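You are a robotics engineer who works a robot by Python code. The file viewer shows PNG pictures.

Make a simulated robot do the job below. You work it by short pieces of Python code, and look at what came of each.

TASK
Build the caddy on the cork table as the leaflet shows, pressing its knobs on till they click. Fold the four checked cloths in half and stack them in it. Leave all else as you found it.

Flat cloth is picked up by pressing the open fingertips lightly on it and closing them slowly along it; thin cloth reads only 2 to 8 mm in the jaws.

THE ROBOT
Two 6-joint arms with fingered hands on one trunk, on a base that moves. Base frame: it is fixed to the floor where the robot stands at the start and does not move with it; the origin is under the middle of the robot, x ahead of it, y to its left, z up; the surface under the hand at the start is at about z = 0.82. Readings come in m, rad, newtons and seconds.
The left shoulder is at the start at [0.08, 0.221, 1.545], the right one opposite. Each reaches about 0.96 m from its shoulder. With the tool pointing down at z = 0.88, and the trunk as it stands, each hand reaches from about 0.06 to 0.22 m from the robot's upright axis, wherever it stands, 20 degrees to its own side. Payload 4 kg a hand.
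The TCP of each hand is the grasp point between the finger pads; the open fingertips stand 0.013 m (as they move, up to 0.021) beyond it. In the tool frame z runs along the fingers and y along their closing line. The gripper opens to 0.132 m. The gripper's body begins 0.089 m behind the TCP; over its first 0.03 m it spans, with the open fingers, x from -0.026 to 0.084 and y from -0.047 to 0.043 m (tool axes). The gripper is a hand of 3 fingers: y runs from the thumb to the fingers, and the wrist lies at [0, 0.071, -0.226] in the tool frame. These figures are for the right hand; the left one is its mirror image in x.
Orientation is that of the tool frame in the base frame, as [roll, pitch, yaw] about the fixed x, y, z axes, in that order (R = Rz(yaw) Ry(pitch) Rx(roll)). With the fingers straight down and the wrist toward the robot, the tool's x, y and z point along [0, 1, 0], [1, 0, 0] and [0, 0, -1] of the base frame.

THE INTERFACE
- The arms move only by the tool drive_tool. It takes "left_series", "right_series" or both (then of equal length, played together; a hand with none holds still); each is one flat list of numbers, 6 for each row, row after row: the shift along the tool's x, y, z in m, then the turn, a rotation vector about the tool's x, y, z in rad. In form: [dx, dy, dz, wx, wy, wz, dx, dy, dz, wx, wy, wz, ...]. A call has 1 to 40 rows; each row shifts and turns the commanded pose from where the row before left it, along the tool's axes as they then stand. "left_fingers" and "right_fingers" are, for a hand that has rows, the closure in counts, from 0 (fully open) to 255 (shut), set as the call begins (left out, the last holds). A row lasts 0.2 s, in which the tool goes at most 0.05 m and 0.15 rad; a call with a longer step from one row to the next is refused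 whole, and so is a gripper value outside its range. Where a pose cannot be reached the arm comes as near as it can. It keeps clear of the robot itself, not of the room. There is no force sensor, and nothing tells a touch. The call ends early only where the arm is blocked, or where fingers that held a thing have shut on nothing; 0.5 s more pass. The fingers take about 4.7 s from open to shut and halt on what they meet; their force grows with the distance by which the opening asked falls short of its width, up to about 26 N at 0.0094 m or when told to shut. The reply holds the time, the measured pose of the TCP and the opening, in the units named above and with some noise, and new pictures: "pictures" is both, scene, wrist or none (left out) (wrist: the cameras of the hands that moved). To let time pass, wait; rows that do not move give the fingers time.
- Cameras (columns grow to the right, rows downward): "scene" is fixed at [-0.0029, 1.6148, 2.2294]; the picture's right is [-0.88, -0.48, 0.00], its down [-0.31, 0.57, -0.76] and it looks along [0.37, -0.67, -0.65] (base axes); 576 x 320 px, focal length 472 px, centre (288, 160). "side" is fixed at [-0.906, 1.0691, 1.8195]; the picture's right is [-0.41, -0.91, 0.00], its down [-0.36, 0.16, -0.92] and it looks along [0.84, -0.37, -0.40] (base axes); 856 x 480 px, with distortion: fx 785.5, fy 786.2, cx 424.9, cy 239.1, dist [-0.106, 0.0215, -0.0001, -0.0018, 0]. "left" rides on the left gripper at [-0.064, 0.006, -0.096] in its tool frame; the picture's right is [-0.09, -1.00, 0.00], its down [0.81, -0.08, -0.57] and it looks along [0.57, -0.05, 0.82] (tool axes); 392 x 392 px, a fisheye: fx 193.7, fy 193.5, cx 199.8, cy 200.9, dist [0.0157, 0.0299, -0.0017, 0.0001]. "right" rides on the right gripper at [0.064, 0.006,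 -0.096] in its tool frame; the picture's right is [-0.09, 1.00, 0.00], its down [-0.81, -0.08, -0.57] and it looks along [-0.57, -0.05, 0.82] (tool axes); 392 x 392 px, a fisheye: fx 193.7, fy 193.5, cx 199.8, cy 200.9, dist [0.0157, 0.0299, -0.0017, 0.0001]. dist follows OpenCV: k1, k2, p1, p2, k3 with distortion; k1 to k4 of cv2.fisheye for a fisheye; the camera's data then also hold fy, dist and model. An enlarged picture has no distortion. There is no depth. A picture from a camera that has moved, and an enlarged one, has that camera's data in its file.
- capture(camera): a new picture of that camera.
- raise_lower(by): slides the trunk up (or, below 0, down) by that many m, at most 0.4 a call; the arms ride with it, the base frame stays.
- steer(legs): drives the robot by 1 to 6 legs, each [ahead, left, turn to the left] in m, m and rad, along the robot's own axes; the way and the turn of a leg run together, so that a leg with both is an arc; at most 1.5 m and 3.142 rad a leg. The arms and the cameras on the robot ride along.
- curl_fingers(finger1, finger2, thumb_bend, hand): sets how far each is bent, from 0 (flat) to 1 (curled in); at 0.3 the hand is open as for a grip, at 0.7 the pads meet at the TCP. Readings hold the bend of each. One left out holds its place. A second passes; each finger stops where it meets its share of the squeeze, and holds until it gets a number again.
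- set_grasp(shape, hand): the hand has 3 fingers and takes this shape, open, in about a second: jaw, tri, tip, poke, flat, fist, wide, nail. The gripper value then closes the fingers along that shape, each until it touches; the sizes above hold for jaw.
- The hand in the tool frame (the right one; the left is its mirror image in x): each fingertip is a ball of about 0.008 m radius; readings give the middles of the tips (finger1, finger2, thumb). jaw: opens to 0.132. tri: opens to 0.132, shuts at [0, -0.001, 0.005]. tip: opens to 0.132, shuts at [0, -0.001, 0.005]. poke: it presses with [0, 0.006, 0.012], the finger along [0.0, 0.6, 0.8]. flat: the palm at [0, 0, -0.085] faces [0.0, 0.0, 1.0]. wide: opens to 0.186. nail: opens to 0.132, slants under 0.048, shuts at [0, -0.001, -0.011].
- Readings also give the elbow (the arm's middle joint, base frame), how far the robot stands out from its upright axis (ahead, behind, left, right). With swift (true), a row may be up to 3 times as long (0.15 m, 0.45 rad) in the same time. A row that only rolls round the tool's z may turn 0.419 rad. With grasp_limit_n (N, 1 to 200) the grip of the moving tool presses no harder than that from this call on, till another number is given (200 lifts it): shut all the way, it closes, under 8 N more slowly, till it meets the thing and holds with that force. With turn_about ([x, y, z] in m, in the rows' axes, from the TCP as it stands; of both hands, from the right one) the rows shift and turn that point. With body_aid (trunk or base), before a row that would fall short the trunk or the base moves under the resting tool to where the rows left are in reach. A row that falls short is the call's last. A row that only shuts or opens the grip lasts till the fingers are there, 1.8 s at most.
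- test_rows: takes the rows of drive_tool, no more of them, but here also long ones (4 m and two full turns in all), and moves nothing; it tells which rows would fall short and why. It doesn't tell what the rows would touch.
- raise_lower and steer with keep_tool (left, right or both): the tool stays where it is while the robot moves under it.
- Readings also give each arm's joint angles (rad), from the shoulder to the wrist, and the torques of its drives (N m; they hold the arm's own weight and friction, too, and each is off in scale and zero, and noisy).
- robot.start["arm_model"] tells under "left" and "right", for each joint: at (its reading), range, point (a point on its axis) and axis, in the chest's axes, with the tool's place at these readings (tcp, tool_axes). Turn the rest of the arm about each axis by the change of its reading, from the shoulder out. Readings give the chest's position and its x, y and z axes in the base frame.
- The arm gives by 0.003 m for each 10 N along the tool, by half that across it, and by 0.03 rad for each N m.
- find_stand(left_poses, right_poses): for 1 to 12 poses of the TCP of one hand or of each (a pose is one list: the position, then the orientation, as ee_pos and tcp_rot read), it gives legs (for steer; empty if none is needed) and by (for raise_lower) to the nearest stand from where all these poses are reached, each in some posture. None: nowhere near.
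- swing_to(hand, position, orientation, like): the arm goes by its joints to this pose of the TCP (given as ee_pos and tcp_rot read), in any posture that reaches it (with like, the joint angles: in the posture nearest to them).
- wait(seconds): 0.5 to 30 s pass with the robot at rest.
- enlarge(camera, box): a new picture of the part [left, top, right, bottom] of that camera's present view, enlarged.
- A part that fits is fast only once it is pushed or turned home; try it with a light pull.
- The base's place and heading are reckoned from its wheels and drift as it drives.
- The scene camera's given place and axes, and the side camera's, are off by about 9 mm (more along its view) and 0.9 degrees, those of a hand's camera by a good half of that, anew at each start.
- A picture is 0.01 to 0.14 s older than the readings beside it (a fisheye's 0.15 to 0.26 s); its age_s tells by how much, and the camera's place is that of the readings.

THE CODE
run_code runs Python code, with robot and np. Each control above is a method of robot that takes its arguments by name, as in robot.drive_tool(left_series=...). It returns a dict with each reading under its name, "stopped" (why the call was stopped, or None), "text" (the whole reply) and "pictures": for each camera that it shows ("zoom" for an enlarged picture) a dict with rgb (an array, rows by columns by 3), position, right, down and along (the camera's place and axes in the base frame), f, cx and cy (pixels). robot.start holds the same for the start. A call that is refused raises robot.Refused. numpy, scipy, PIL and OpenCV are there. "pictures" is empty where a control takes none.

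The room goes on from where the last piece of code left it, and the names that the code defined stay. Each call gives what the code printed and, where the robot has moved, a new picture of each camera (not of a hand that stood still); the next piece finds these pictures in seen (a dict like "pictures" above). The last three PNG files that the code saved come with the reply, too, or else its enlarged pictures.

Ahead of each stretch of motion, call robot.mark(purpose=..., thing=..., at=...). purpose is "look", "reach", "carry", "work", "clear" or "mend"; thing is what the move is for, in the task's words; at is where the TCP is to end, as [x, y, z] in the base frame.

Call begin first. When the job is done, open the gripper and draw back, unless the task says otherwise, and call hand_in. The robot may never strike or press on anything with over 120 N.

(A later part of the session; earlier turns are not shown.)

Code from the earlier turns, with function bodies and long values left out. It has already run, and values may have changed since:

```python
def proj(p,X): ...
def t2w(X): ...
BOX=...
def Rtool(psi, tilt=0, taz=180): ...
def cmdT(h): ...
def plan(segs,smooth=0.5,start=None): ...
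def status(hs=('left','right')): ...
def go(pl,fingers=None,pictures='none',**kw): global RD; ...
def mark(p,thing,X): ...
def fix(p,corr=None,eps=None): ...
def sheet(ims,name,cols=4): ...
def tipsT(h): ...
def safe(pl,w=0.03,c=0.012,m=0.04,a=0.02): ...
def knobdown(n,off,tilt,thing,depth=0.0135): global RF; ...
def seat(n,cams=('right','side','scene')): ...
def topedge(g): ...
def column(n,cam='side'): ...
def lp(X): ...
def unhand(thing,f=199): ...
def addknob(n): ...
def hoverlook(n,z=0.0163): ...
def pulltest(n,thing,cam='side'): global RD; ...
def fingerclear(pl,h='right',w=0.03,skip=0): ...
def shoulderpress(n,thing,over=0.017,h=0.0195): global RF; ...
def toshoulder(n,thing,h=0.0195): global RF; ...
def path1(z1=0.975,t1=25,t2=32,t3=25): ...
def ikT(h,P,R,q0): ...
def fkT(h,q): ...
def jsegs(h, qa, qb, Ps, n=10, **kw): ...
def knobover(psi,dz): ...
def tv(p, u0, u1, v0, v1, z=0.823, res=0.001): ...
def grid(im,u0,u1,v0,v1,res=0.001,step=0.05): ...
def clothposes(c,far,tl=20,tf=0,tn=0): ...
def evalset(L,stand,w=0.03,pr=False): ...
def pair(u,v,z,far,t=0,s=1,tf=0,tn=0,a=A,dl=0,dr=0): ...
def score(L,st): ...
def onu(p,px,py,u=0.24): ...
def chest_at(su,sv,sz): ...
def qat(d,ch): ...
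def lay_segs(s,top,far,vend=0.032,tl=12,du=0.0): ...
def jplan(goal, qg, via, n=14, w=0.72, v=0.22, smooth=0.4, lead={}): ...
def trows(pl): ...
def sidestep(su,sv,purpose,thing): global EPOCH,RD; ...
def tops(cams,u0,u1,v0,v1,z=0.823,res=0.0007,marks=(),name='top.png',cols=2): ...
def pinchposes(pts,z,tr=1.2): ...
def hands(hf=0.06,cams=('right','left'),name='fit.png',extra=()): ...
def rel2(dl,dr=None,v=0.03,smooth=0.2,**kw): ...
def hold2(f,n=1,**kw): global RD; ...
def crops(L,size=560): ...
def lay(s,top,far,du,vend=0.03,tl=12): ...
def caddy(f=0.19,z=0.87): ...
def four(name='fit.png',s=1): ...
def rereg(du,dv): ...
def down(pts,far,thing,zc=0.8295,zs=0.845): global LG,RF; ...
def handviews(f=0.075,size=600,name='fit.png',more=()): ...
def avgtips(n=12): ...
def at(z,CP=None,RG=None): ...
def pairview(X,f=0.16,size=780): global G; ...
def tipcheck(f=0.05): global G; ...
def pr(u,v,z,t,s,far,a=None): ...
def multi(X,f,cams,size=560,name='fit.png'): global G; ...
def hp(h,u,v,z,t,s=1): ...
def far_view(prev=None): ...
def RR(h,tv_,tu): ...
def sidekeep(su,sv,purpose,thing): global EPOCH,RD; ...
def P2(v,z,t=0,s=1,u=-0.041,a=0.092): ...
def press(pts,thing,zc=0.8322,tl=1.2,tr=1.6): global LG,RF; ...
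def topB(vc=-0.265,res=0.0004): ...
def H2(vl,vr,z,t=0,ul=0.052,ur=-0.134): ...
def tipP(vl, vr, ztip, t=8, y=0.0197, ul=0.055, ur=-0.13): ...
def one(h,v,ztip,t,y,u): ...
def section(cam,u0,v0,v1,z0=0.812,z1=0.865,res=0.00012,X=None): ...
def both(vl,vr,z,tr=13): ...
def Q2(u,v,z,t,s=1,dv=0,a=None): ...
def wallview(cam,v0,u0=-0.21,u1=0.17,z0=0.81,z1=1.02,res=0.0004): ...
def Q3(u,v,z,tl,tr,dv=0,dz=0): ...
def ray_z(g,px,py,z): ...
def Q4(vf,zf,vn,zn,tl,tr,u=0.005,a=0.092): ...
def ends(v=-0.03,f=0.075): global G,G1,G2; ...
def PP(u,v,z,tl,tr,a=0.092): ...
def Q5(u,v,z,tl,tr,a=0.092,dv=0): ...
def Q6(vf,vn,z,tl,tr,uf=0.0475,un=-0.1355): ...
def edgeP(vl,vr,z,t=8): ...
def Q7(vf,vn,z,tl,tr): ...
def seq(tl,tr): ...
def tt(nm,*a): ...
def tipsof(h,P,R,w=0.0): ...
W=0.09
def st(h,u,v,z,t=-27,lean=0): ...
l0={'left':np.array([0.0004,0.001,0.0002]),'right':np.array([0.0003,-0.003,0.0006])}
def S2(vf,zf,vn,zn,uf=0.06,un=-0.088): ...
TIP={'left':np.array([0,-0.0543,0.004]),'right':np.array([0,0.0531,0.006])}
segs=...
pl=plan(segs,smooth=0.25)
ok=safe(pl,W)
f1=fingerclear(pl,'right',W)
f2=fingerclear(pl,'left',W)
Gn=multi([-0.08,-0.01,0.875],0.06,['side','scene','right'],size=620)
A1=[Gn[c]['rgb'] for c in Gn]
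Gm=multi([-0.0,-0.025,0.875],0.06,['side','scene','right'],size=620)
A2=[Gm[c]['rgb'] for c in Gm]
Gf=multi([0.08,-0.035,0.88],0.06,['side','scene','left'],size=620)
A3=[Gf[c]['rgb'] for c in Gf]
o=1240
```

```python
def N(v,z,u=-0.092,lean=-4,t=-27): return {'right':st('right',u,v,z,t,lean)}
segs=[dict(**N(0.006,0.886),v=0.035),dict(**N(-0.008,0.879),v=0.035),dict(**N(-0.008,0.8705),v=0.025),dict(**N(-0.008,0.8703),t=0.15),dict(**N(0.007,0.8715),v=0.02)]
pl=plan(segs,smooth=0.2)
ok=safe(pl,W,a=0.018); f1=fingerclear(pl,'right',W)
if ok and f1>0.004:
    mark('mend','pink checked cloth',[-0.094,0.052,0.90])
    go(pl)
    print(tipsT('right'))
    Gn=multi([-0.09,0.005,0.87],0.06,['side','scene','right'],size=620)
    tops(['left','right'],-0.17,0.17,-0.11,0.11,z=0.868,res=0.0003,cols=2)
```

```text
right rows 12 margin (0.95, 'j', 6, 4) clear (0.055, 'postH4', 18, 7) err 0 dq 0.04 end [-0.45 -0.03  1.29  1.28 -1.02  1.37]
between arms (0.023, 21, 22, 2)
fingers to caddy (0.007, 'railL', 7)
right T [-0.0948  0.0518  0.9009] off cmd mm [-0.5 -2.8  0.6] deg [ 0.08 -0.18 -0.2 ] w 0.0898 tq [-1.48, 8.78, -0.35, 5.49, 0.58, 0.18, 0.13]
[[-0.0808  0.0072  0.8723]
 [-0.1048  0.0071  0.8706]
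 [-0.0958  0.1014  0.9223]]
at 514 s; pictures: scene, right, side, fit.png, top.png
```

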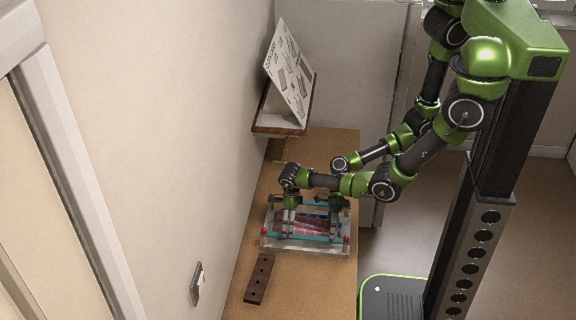

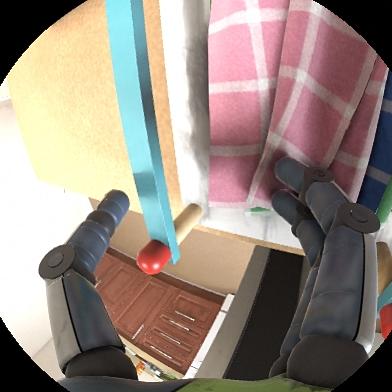

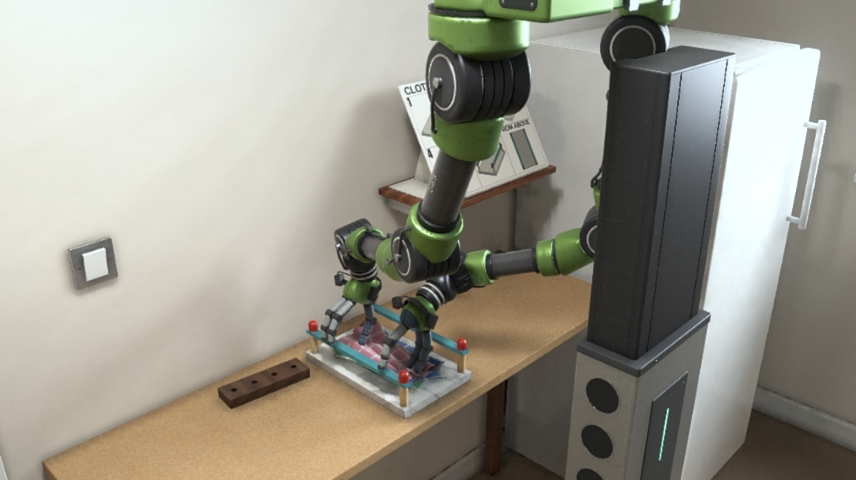

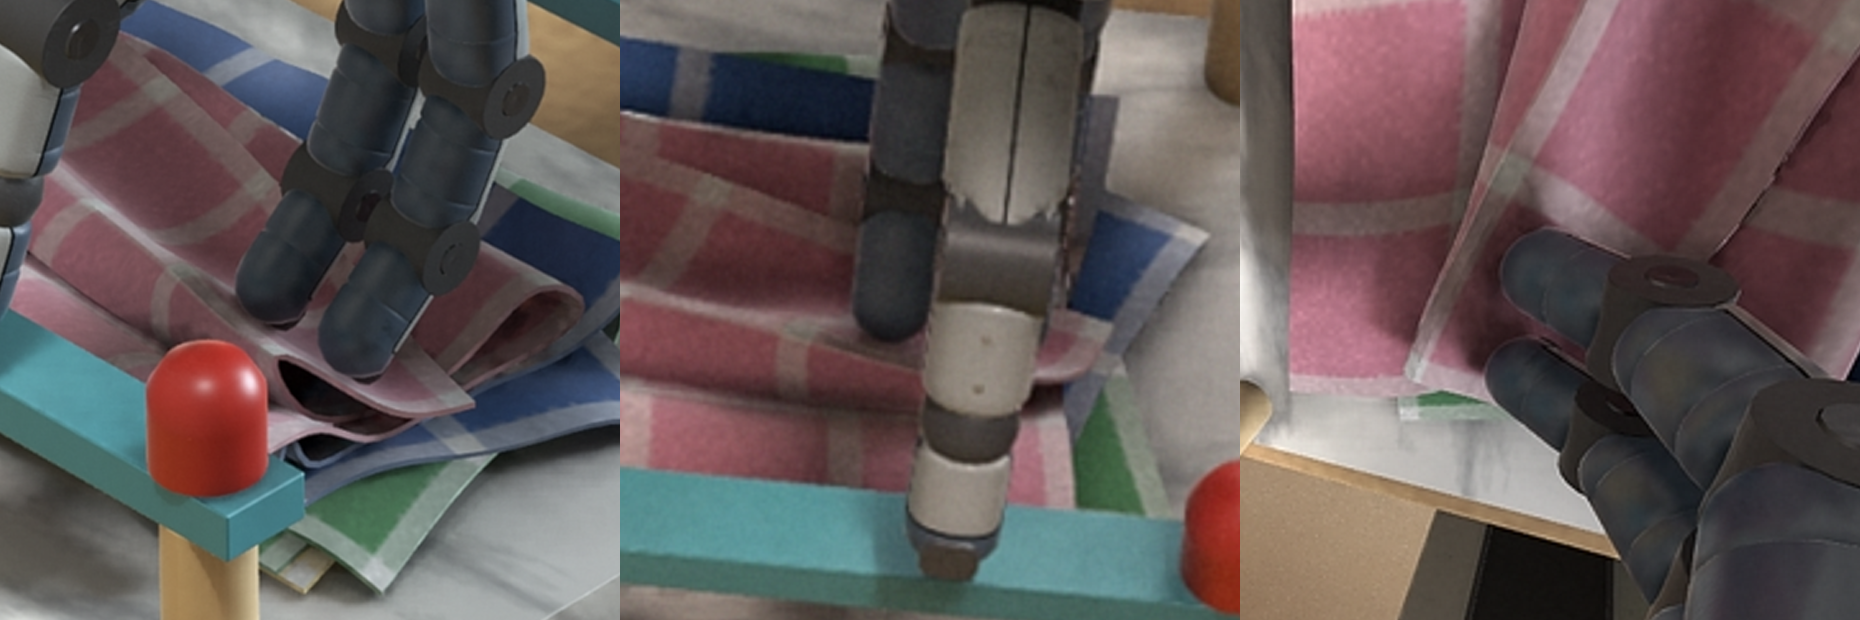

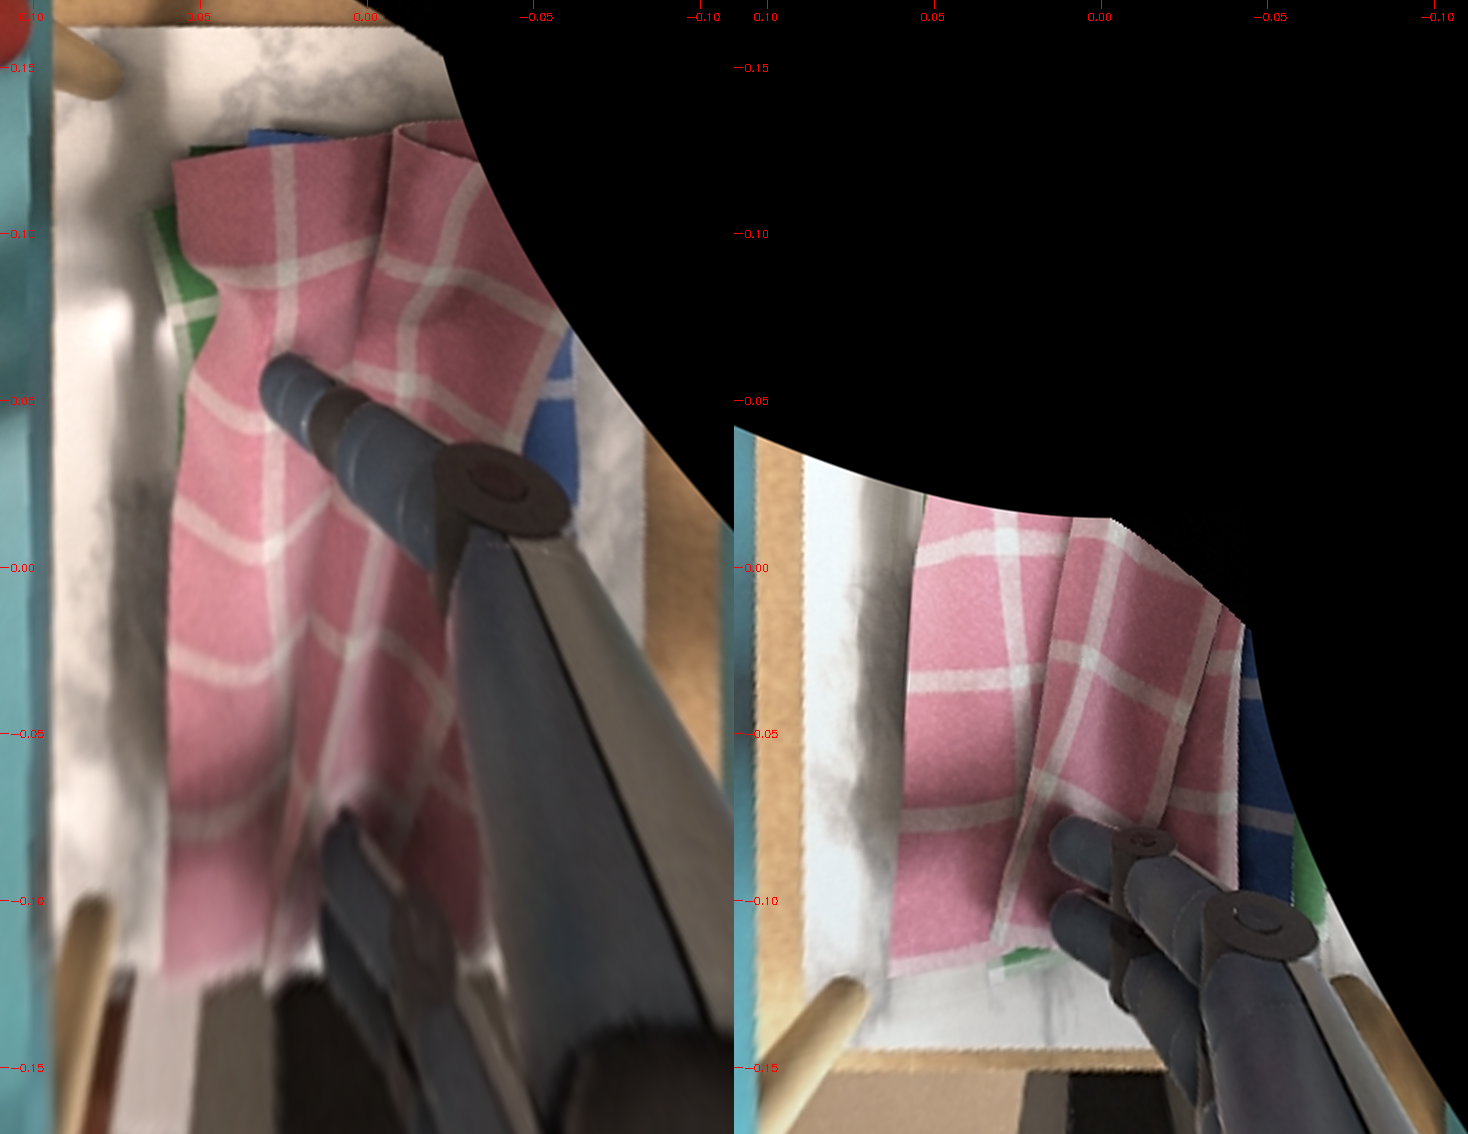

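```python
status(); print(tipsT('left'),tipsT('right'))
Gn=multi([-0.10,0.0,0.865],0.04,['side','scene','right'],size=620); A1=[Gn[c]['rgb'] for c in Gn]
Gf=multi([0.085,-0.05,0.872],0.045,['side','scene','left'],size=620); A3=[Gf[c]['rgb'] for c in Gf]
sheet([np.clip(a.astype(float)*1.4,0,255).astype(np.uint8) for a in A1+A3],'fit.png',3)
```

```text
left T [0.0604 0.0699 0.9091] off cmd mm [0.8 0.3 0.1] deg [ 0.08 -0.17 -0.34] w 0.0904 tq [0.44, 15.0, -0.64, 6.3, 0.13, 0.13, 0.2]
right T [-0.0948  0.0518  0.9009] off cmd mm [-0.5 -2.8  0.6] deg [ 0.08 -0.18 -0.2 ] w 0.0898 tq [-1.48, 8.78, -0.35, 5.49, 0.58, 0.18, 0.13]
[[0.0731 0.1189 0.9292]
 [0.0488 0.1186 0.9281]
 [0.0606 0.0233 0.8808]] [[-0.0808  0.0072  0.8723]
 [-0.1048  0.0071  0.8706]
 [-0.0958  0.1014  0.9223]]
at 514 s; pictures: fit.png
```

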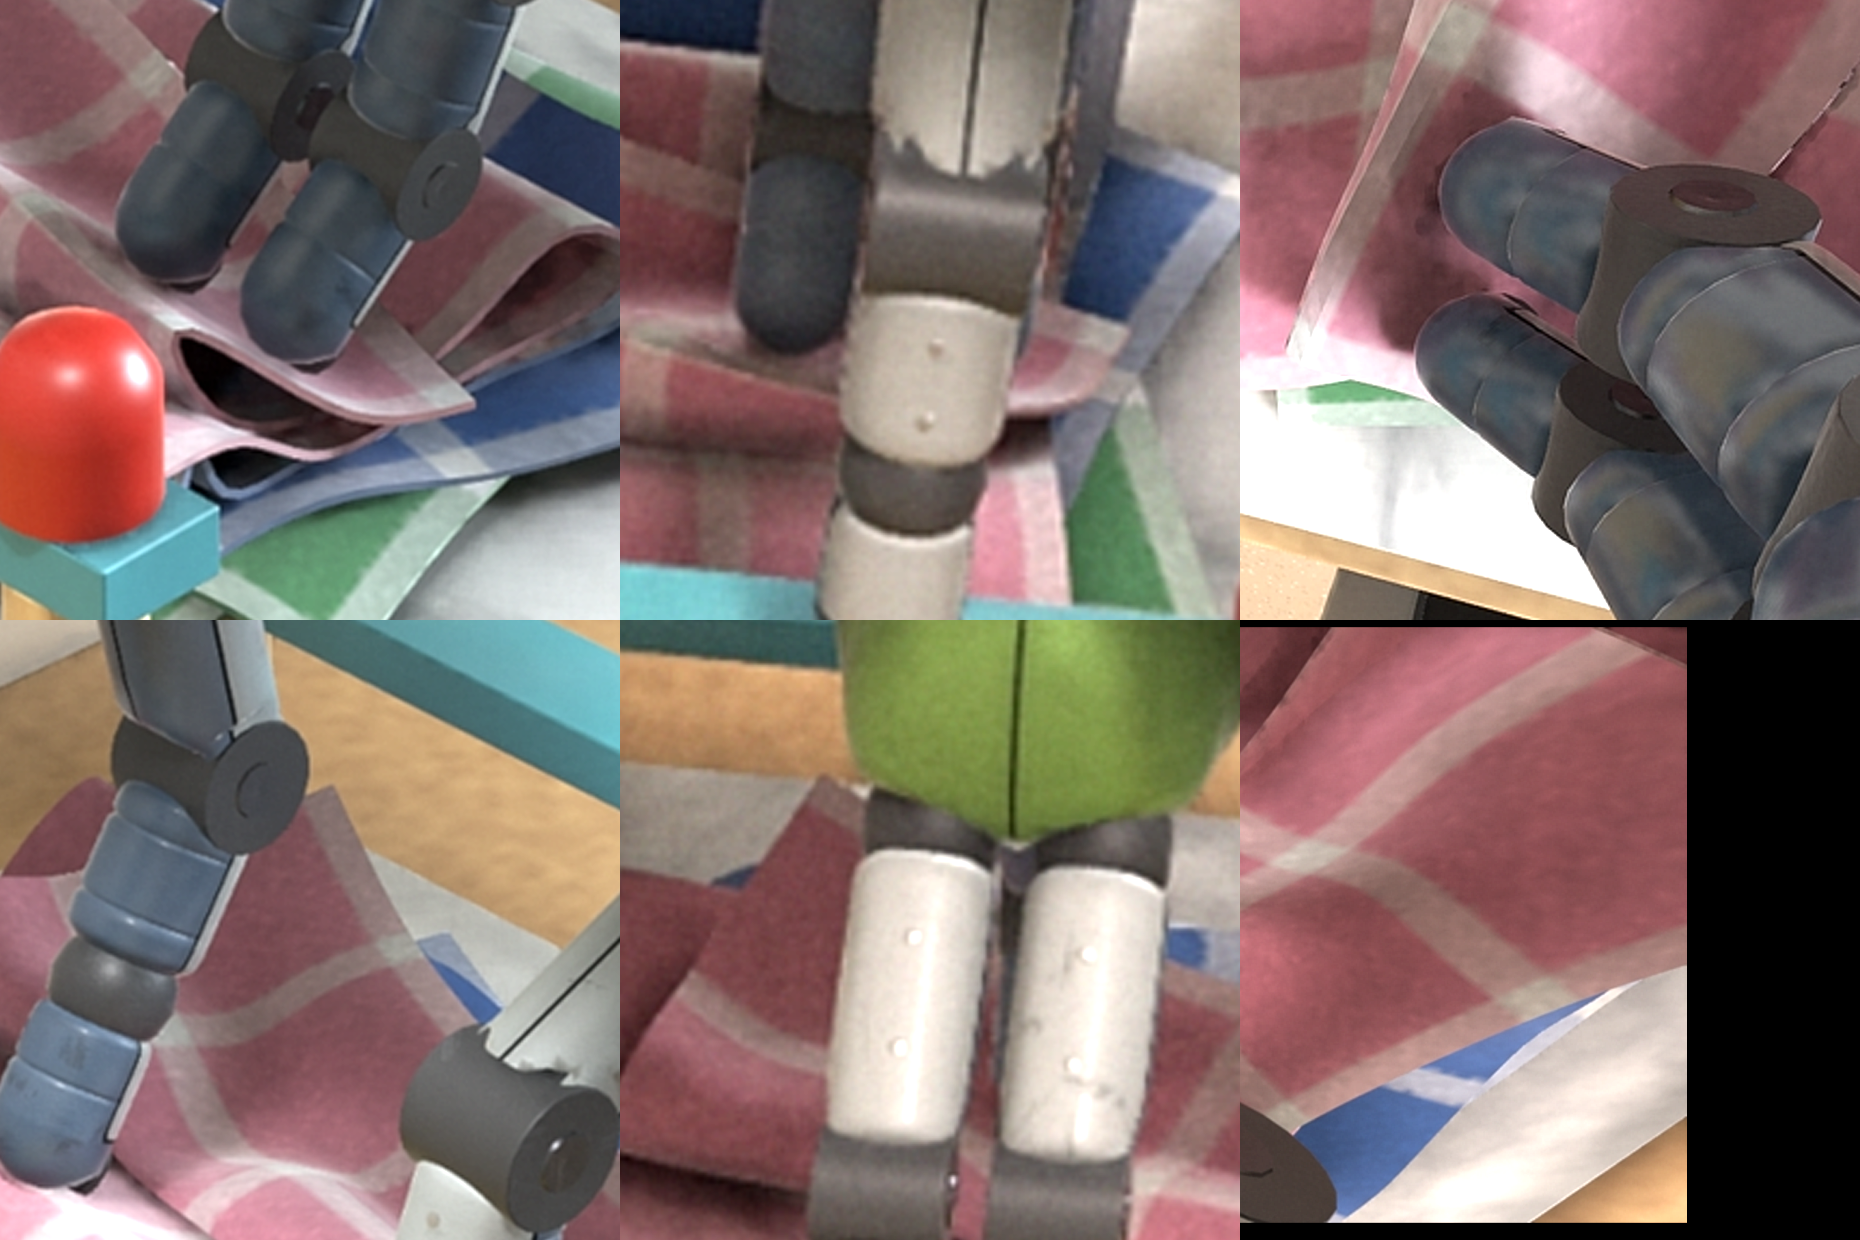

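```python
Lp=(np.array([0.062,0.045,0.921])-l0['left'],Rtool(90,-15,90))
segs=[dict(left=(cmdT('left')[0]+[0,0,0.016],None),**N(0.004,0.888),v=0.04),dict(left=Lp,**N(-0.015,0.898,u=-0.094,lean=-8),v=0.045)]
pl=plan(segs,smooth=0.3)
ok=safe(pl,0.11,a=0.018); f1=fingerclear(pl,'right',W); f2=fingerclear(pl,'left',0.12,skip=2)
if ok and min(f1,f2)>0.006:
    mark('mend','pink checked cloth',[0.062,0.045,0.921])
    go(pl,fingers={'left':20})
    RD=robot.set_grasp(shape='wide',hand='left'); print(RD['stopped'])
    status(); print(RD['left_fingertips']); print(tipsT('left'))
    print({k:v for k,v in RD.items() if 'bend' in k})
    Gf=multi([0.08,-0.05,0.885],0.06,['side','scene','left'],size=620)
```

```text
left rows 7 margin (0.66, 'j', 6, 3) clear (0.069, 'postH2', 22, 0) err 0 dq 0.07 end [-0.26  0.33  1.09  0.44 -1.33  1.75]
right rows 7 margin (0.95, 'j', 6, 7) clear (0.065, 'postH4', 18, 0) err 0 dq 0.03 end [-0.41 -0.12  1.46  1.24 -1.05  1.38]
between arms (0.029, 21, 22, 0)
fingers to caddy (0.008, 'railL', 0)
fingers to caddy (0.023, 'railL', 7)
left T [0.062  0.0445 0.9212] off cmd mm [0.4 0.5 0.4] deg [ 0.27 -0.46 -0.4 ] w 0.1226 tq [0.68, 14.37, -0.61, 6.21, 0.29, 0.07, 0.09]
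right T [-0.0991  0.0302  0.9272] off cmd mm [-0.7 -2.4  0.6] deg [ 0.08 -0.14 -0.19] w 0.0898 tq [-1.07, 6.93, -0.29, 5.71, 0.51, 0.1, 0.12]
None
left T [0.0619 0.0447 0.921 ] off cmd mm [0.3 0.7 0.2] deg [ 0.27 -0.46 -0.4 ] w 0.1852 tq [0.63, 14.83, -0.6, 6.31, 0.32, 0.18, 0.09]
right T [-0.0989  0.03    0.9275] off cmd mm [-0.5 -2.6  0.9] deg [ 0.08 -0.14 -0.19] w 0.0898 tq [-1.27, 7.76, -0.34, 5.4, 0.6, 0.22, 0.08]
[[-0.0123, 0.1008, -0.0125], [0.0122, 0.1007, -0.0123], [0.0003, -0.1034, -0.0138]]
[[ 0.0745  0.1385  0.9597]
 [ 0.05    0.1387  0.9593]
 [ 0.0609 -0.0587  0.9071]]
{'left_bend': [0.03, 0.03, 0.11], 'right_bend': [0.43, 0.43, 0.43]}
at 517 s; pictures: scene, right, left, side, fit.png
```

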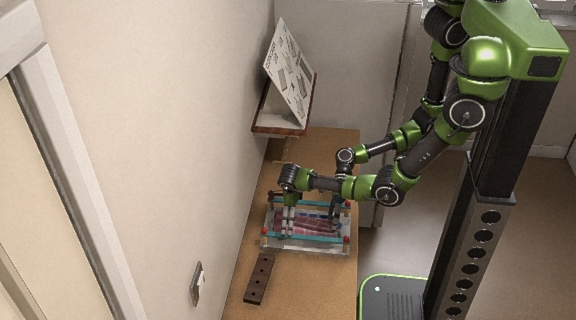

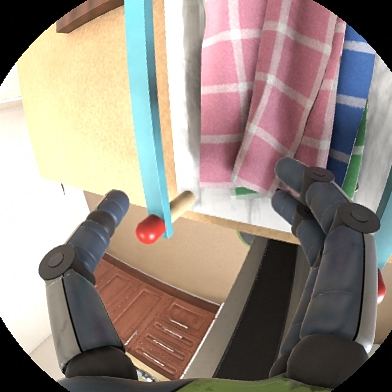

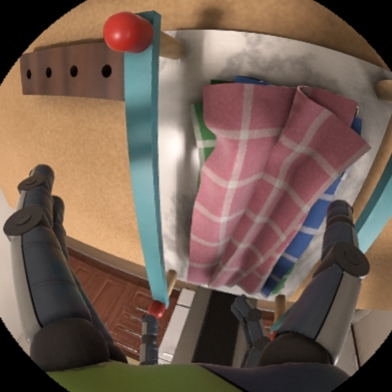

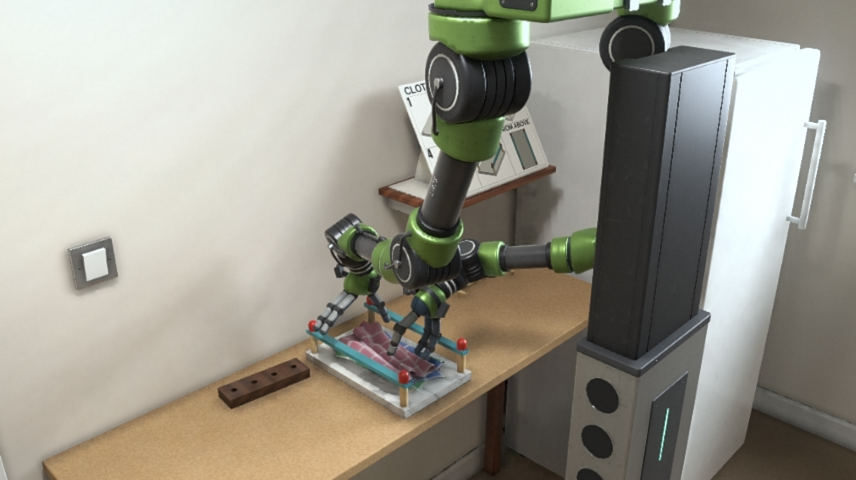

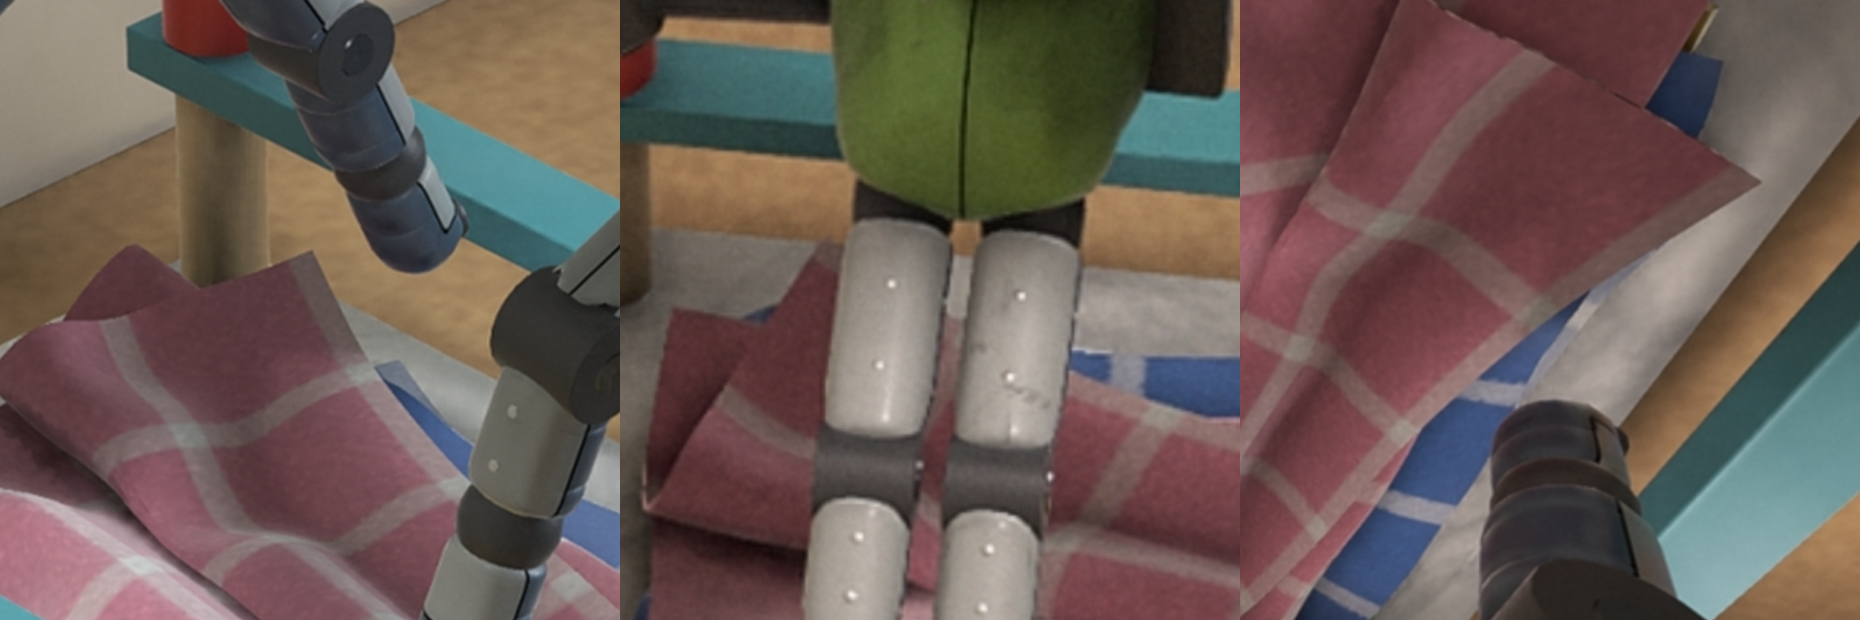

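```python
G=Gf
tt('far corner',('side',314,251),('scene',822,243),('left',1761,181))
tt('edge l1',('side',372,368),('left',1548,316))
tt('edge l2',('side',462,486),('scene',1163,405),('left',1412,440))
tt('blue corner',('side',402,360),('left',1655,252))
tt('blue stripe edge',('scene',1128,353),('left',1525,393))
tt('s5 l1',('side',190,437),('left',1392,227))
tt('s5 edge',('side',115,320),('scene',727,402),('left',1535,58))
tt('thumb tip',('side',410,228),('left',1560,455))
tt('thumb dj',('side',378,160),('left',1562,520))
def pxof(g,X): return np.round(proj(fix(g),t2w(np.array(X,float)))[0]+[g['col'],0],0)
tp=tipsT('left')[2]
for a in(0,10,20,30):
    print(a,[pxof(G['side'],tp+d*np.array([0,np.sin(np.radians(a)),np.cos(np.radians(a))])) for d in(0,0.019,0.05)])
print('rail lower inner edge',pxof(G['side'],[0.06,-0.08,0.8936]),pxof(G['left'],[0.06,-0.08,0.8936]),pxof(G['left'],[0.06,-0.08,0.9036]),pxof(G['left'],tp))
```

```text
far corner             [ 0.105  -0.0732  0.8777] [0.0011, 0.0009, 0.0008]
edge l1                [ 0.0734 -0.0592  0.8704] [0.0007, 0.0007]
edge l2                [ 0.0342 -0.0473  0.8667] [0.0008, 0.0005, 0.0004]
blue corner            [ 0.0866 -0.0786  0.8583] [0.0013, 0.0013]
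blue stripe edge       [ 0.0444 -0.0759  0.8497] [0.0006, 0.0006]
s5 l1                  [ 0.086  -0.0232  0.8654] [0.0003, 0.0003]
s5 edge                [ 0.1187 -0.0326  0.8735] [0.0012, 0.0013, 0.0016]
thumb tip              [ 0.0597 -0.0558  0.9065] [0.0026, 0.0026]
thumb dj               [ 0.0592 -0.0483  0.9251] [0.0018, 0.0018]
0 [array([408., 228.]), array([406., 141.]), array([403.,  -3.])]
10 [array([408., 228.]), array([394., 148.]), array([370.,  16.])]
20 [array([408., 228.]), array([381., 158.]), array([337.,  42.])]
30 [array([408., 228.]), array([370., 170.]), array([307.,  74.])]
rail lower inner edge [493. 252.] [1684.  451.] [1718.  484.] [1597.  465.]
at 517 s; pictures: none, as the robot has not moved
```

```python
TIP['left']=np.array([0.0003,-0.1034,-0.0138])
def F(u,v,z,t=-30): return {'left':st('left',u,v,z,t)}
def thumbclear(pl):
    best=9
    for P,R in pl['left']:
        tp=P+l0['left']+R@TIP['left']; d=R@np.array([0,np.sin(np.radians(37)),-np.cos(np.radians(37))])
        for s,r in((0,0.0095),(0.01,0.009),(0.019,0.0105),(0.03,0.011),(0.04,0.011),(0.053,0.014)):
            S=tp+s*d
            for n,(lo,hi) in BOX.items():
                if n[:4] in('post','rail'): best=min(best,np.linalg.norm(np.maximum(0,np.maximum(np.array(lo)-S,S-np.array(hi))))-r)
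    print('thumb to caddy',round(best,4)); return best
segs=[dict(**F(0.060,-0.064,0.888,-24),v=0.035,w=0.3),dict(**F(0.061,-0.069,0.867),v=0.03,w=0.3),dict(**F(0.088,-0.069,0.8665),v=0.03),dict(**F(0.088,-0.060,0.871,-32),v=0.02),dict(**F(0.087,-0.050,0.884,-34),v=0.025),dict(**F(0.085,-0.038,0.892,-36),v=0.025)]
pl=plan(segs,smooth=0.2)
ok=safe(pl,0.13,a=0.018); f=thumbclear(pl)
if ok and f>0.001:
    mark('mend','pink checked cloth',pl['left'][-1][0])
    go(pl); print(tipsT('left'))
    Gf=multi([0.07,-0.03,0.885],0.07,['side','scene','left'],size=620)
    tops(['left','right'],-0.17,0.17,-0.11,0.11,z=0.872,res=0.0003,cols=2)
```

```text
left rows 20 margin (0.62, 'j', 4, 10) clear (0.055, 'postH1', 19, 10) err 0 dq 0.07 end [-0.39  0.5   0.86  0.07 -1.33  1.94]
between arms (0.038, 21, 22, 4)
thumb to caddy 0.0027
left T [0.0856 0.0526 0.9414] off cmd mm [ 0.7 -0.2 -0. ] deg [ 0.19 -0.57 -0.46] w 0.186 tq [0.6, 18.01, -0.6, 5.49, -0.02, -0.09, 0.07]
[[ 0.0975  0.1277  1.0124]
 [ 0.0731  0.1271  1.0123]
 [ 0.0852 -0.0391  0.8932]]
at 522 s; pictures: scene, left, side, fit.png, top.png
```

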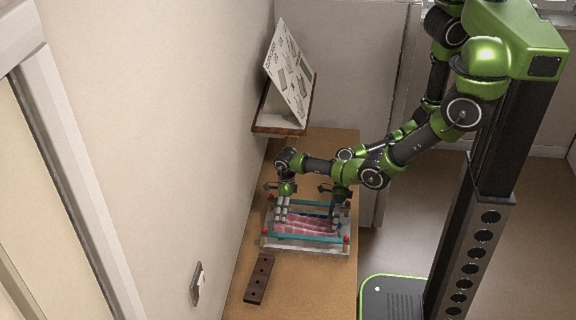

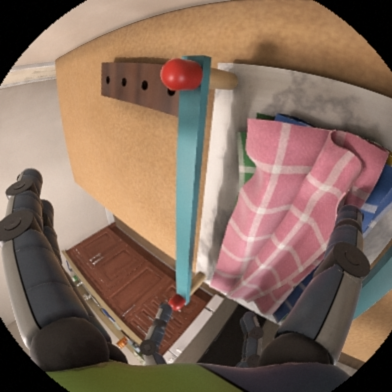

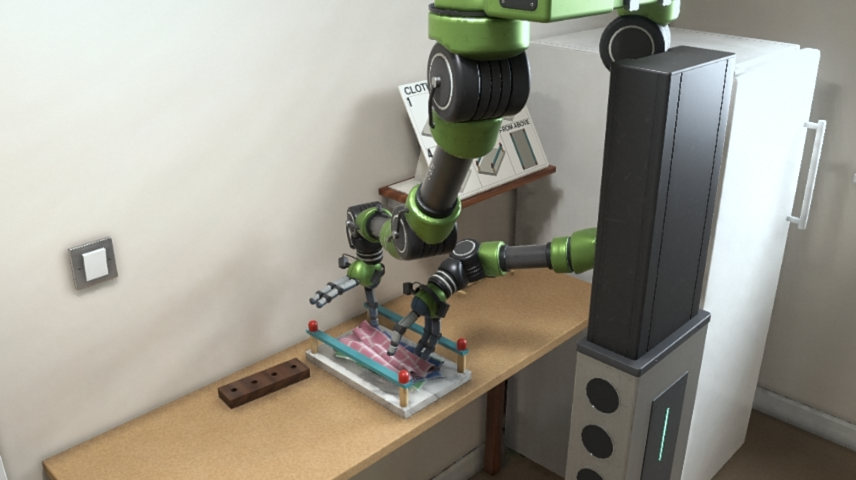

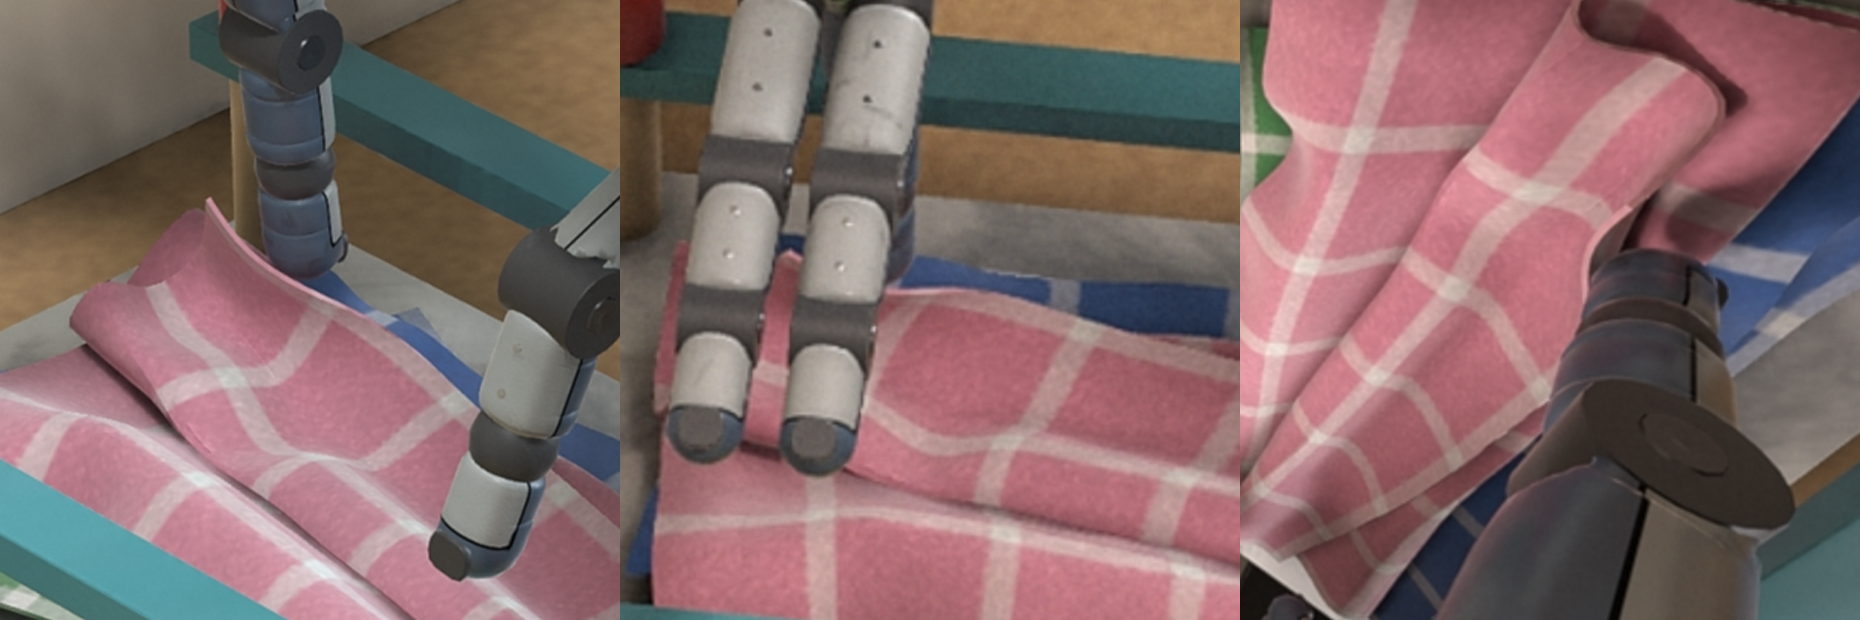

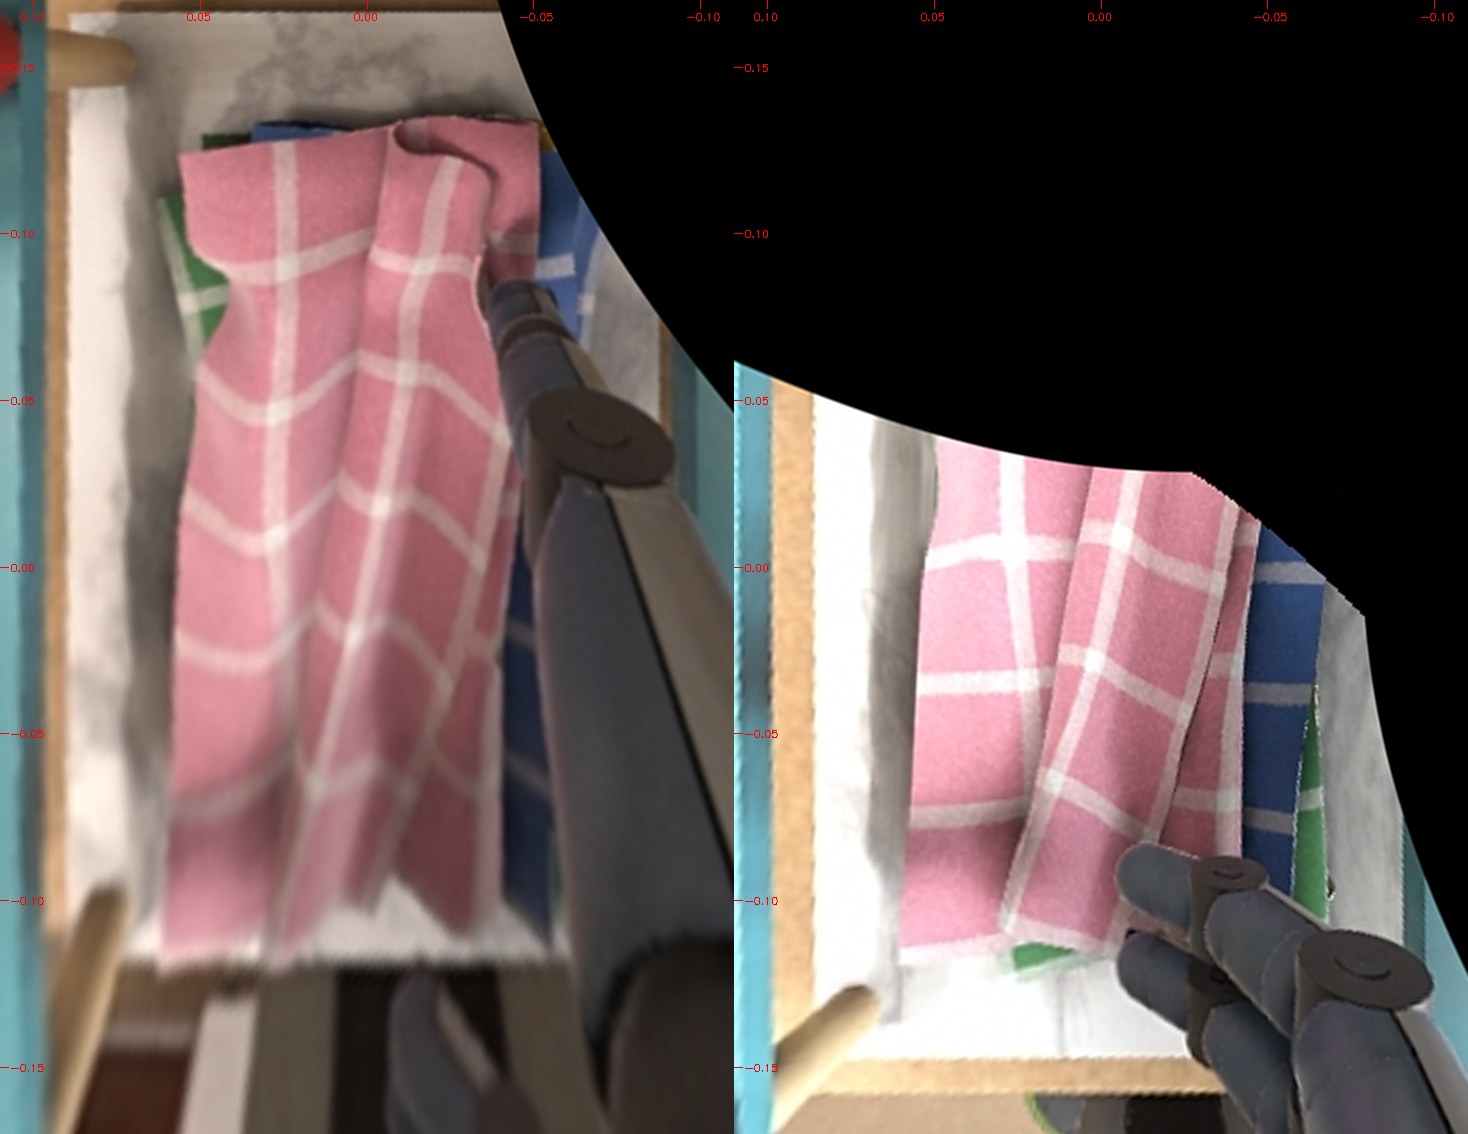

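```python
Gf=multi([0.075,-0.03,0.888],0.045,['side','scene','left'],size=620)
sheet([np.clip(Gf[c]['rgb'].astype(float)*1.3,0,255).astype(np.uint8) for c in Gf],'fit.png',3)
```

```text
at 522 s; pictures: fit.png
```

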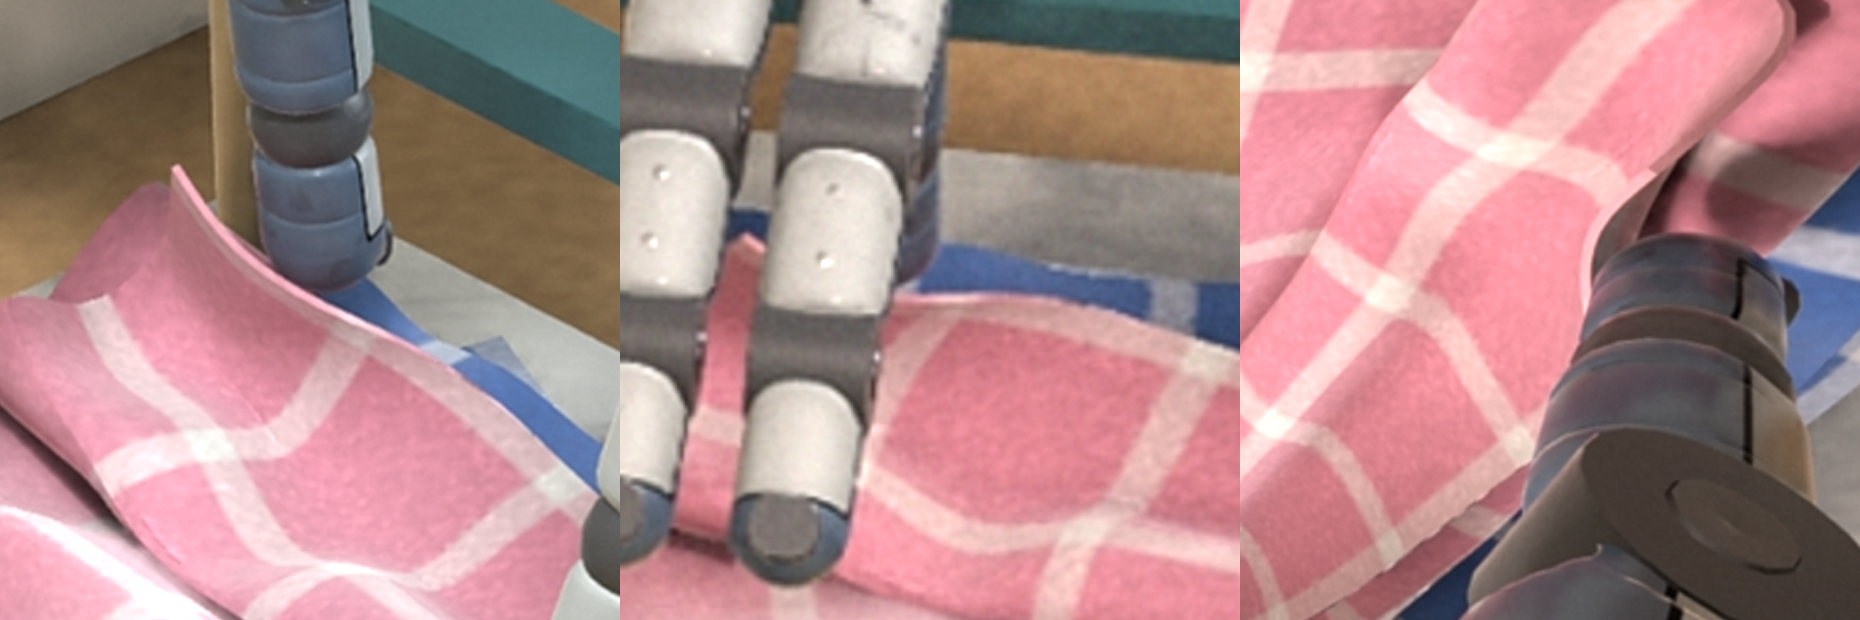

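```python
G=Gf
tt('far corner',('side',176,166),('scene',745,235),('left',1657,171))
tt('edge l1',('side',365,332),('scene',948,300))
tt('edge l2',('side',572,478),('scene',1210,345),('left',1528,462))
tt('s5 l1',('side',212,442),('left',1510,150))
tt('s5 l2',('side',335,568),('scene',1095,525),('left',1395,292))
print(RD['left_bend'],RD['left_fingertips'])
```

```text
far corner             [ 0.1027 -0.0289  0.901 ] [0.0005, 0.0008, 0.0012]
edge l1                [ 0.0736 -0.0393  0.8809] [0.0002, 0.0002]
edge l2                [ 0.0354 -0.0442  0.8705] [0.0003, 0.0004, 0.0003]
s5 l1                  [ 0.0867 -0.0191  0.8652] [0.0012, 0.0012]
s5 l2                  [ 0.0511 -0.0138  0.8617] [0.0012, 0.0023, 0.0014]
[0.02, 0.02, 0.09] [[-0.012, 0.1025, -0.0128], [0.0124, 0.102, -0.0134], [0.0001, -0.1025, -0.0153]]
at 522 s; pictures: none, as the robot has not moved
```

```python
def thumbmove(keys,n):
    # keys: (thumb world pos, tilt, thumb tool pos) at start and end, straight between
    (X0,t0,p0),(X1,t1,p1)=keys; L=[cmdT('left')]
    for i in range(1,n+1):
        s=i/n; R=Rtool(90,t0+(t1-t0)*s,90); p=np.array(p0)*(1-s)+np.array(p1)*s
        L.append((np.array(X0)*(1-s)+np.array(X1)*s-R@p-l0['left'],R))
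    return {'left':L}
k0=([0.0852,-0.0385,0.8925],-36,[0,-0.1025,-0.0153]); k1=([0.087,-0.038,0.892],-32,[0,-0.082,0.0])
pl=thumbmove((k0,k1),6)
if safe(pl,0.13,a=0.018):
    mark('mend','pink checked cloth',pl['left'][-1][0])
    go(pl,fingers={'left':55},grasp_limit_n=12); print(tipsT('left'),RD['left_fingertips'],RD['left_bend'],RD['time'])
    Gf=multi([0.075,-0.03,0.888],0.05,['side','scene','left'],size=620)
```

```text
left rows 6 margin (0.67, 'j', 6, 0) clear (0.064, 'wall', 22, 6) err 0 dq 0.01 end [-0.4   0.51  0.83  0.14 -1.29  1.94]
between arms (0.063, 21, 22, 0)
left T [0.0869 0.0301 0.9351] off cmd mm [ 0.3 -0.5 -0.2] deg [ 0.4  -0.4  -0.34] w 0.1464 tq [-0.2, 17.26, -0.19, 6.37, 0.03, -0.02, 0.18]
[[ 0.0989  0.0986  0.9782]
 [ 0.0748  0.0986  0.9776]
 [ 0.0875 -0.0391  0.8914]] [[-0.0119, 0.081, 0.0005], [0.0122, 0.0806, 0.0007], [-0.0007, -0.0818, -0.0002]] [0.24, 0.25, 0.31] 523.3
at 523 s; pictures: scene, left, side, fit.png
```

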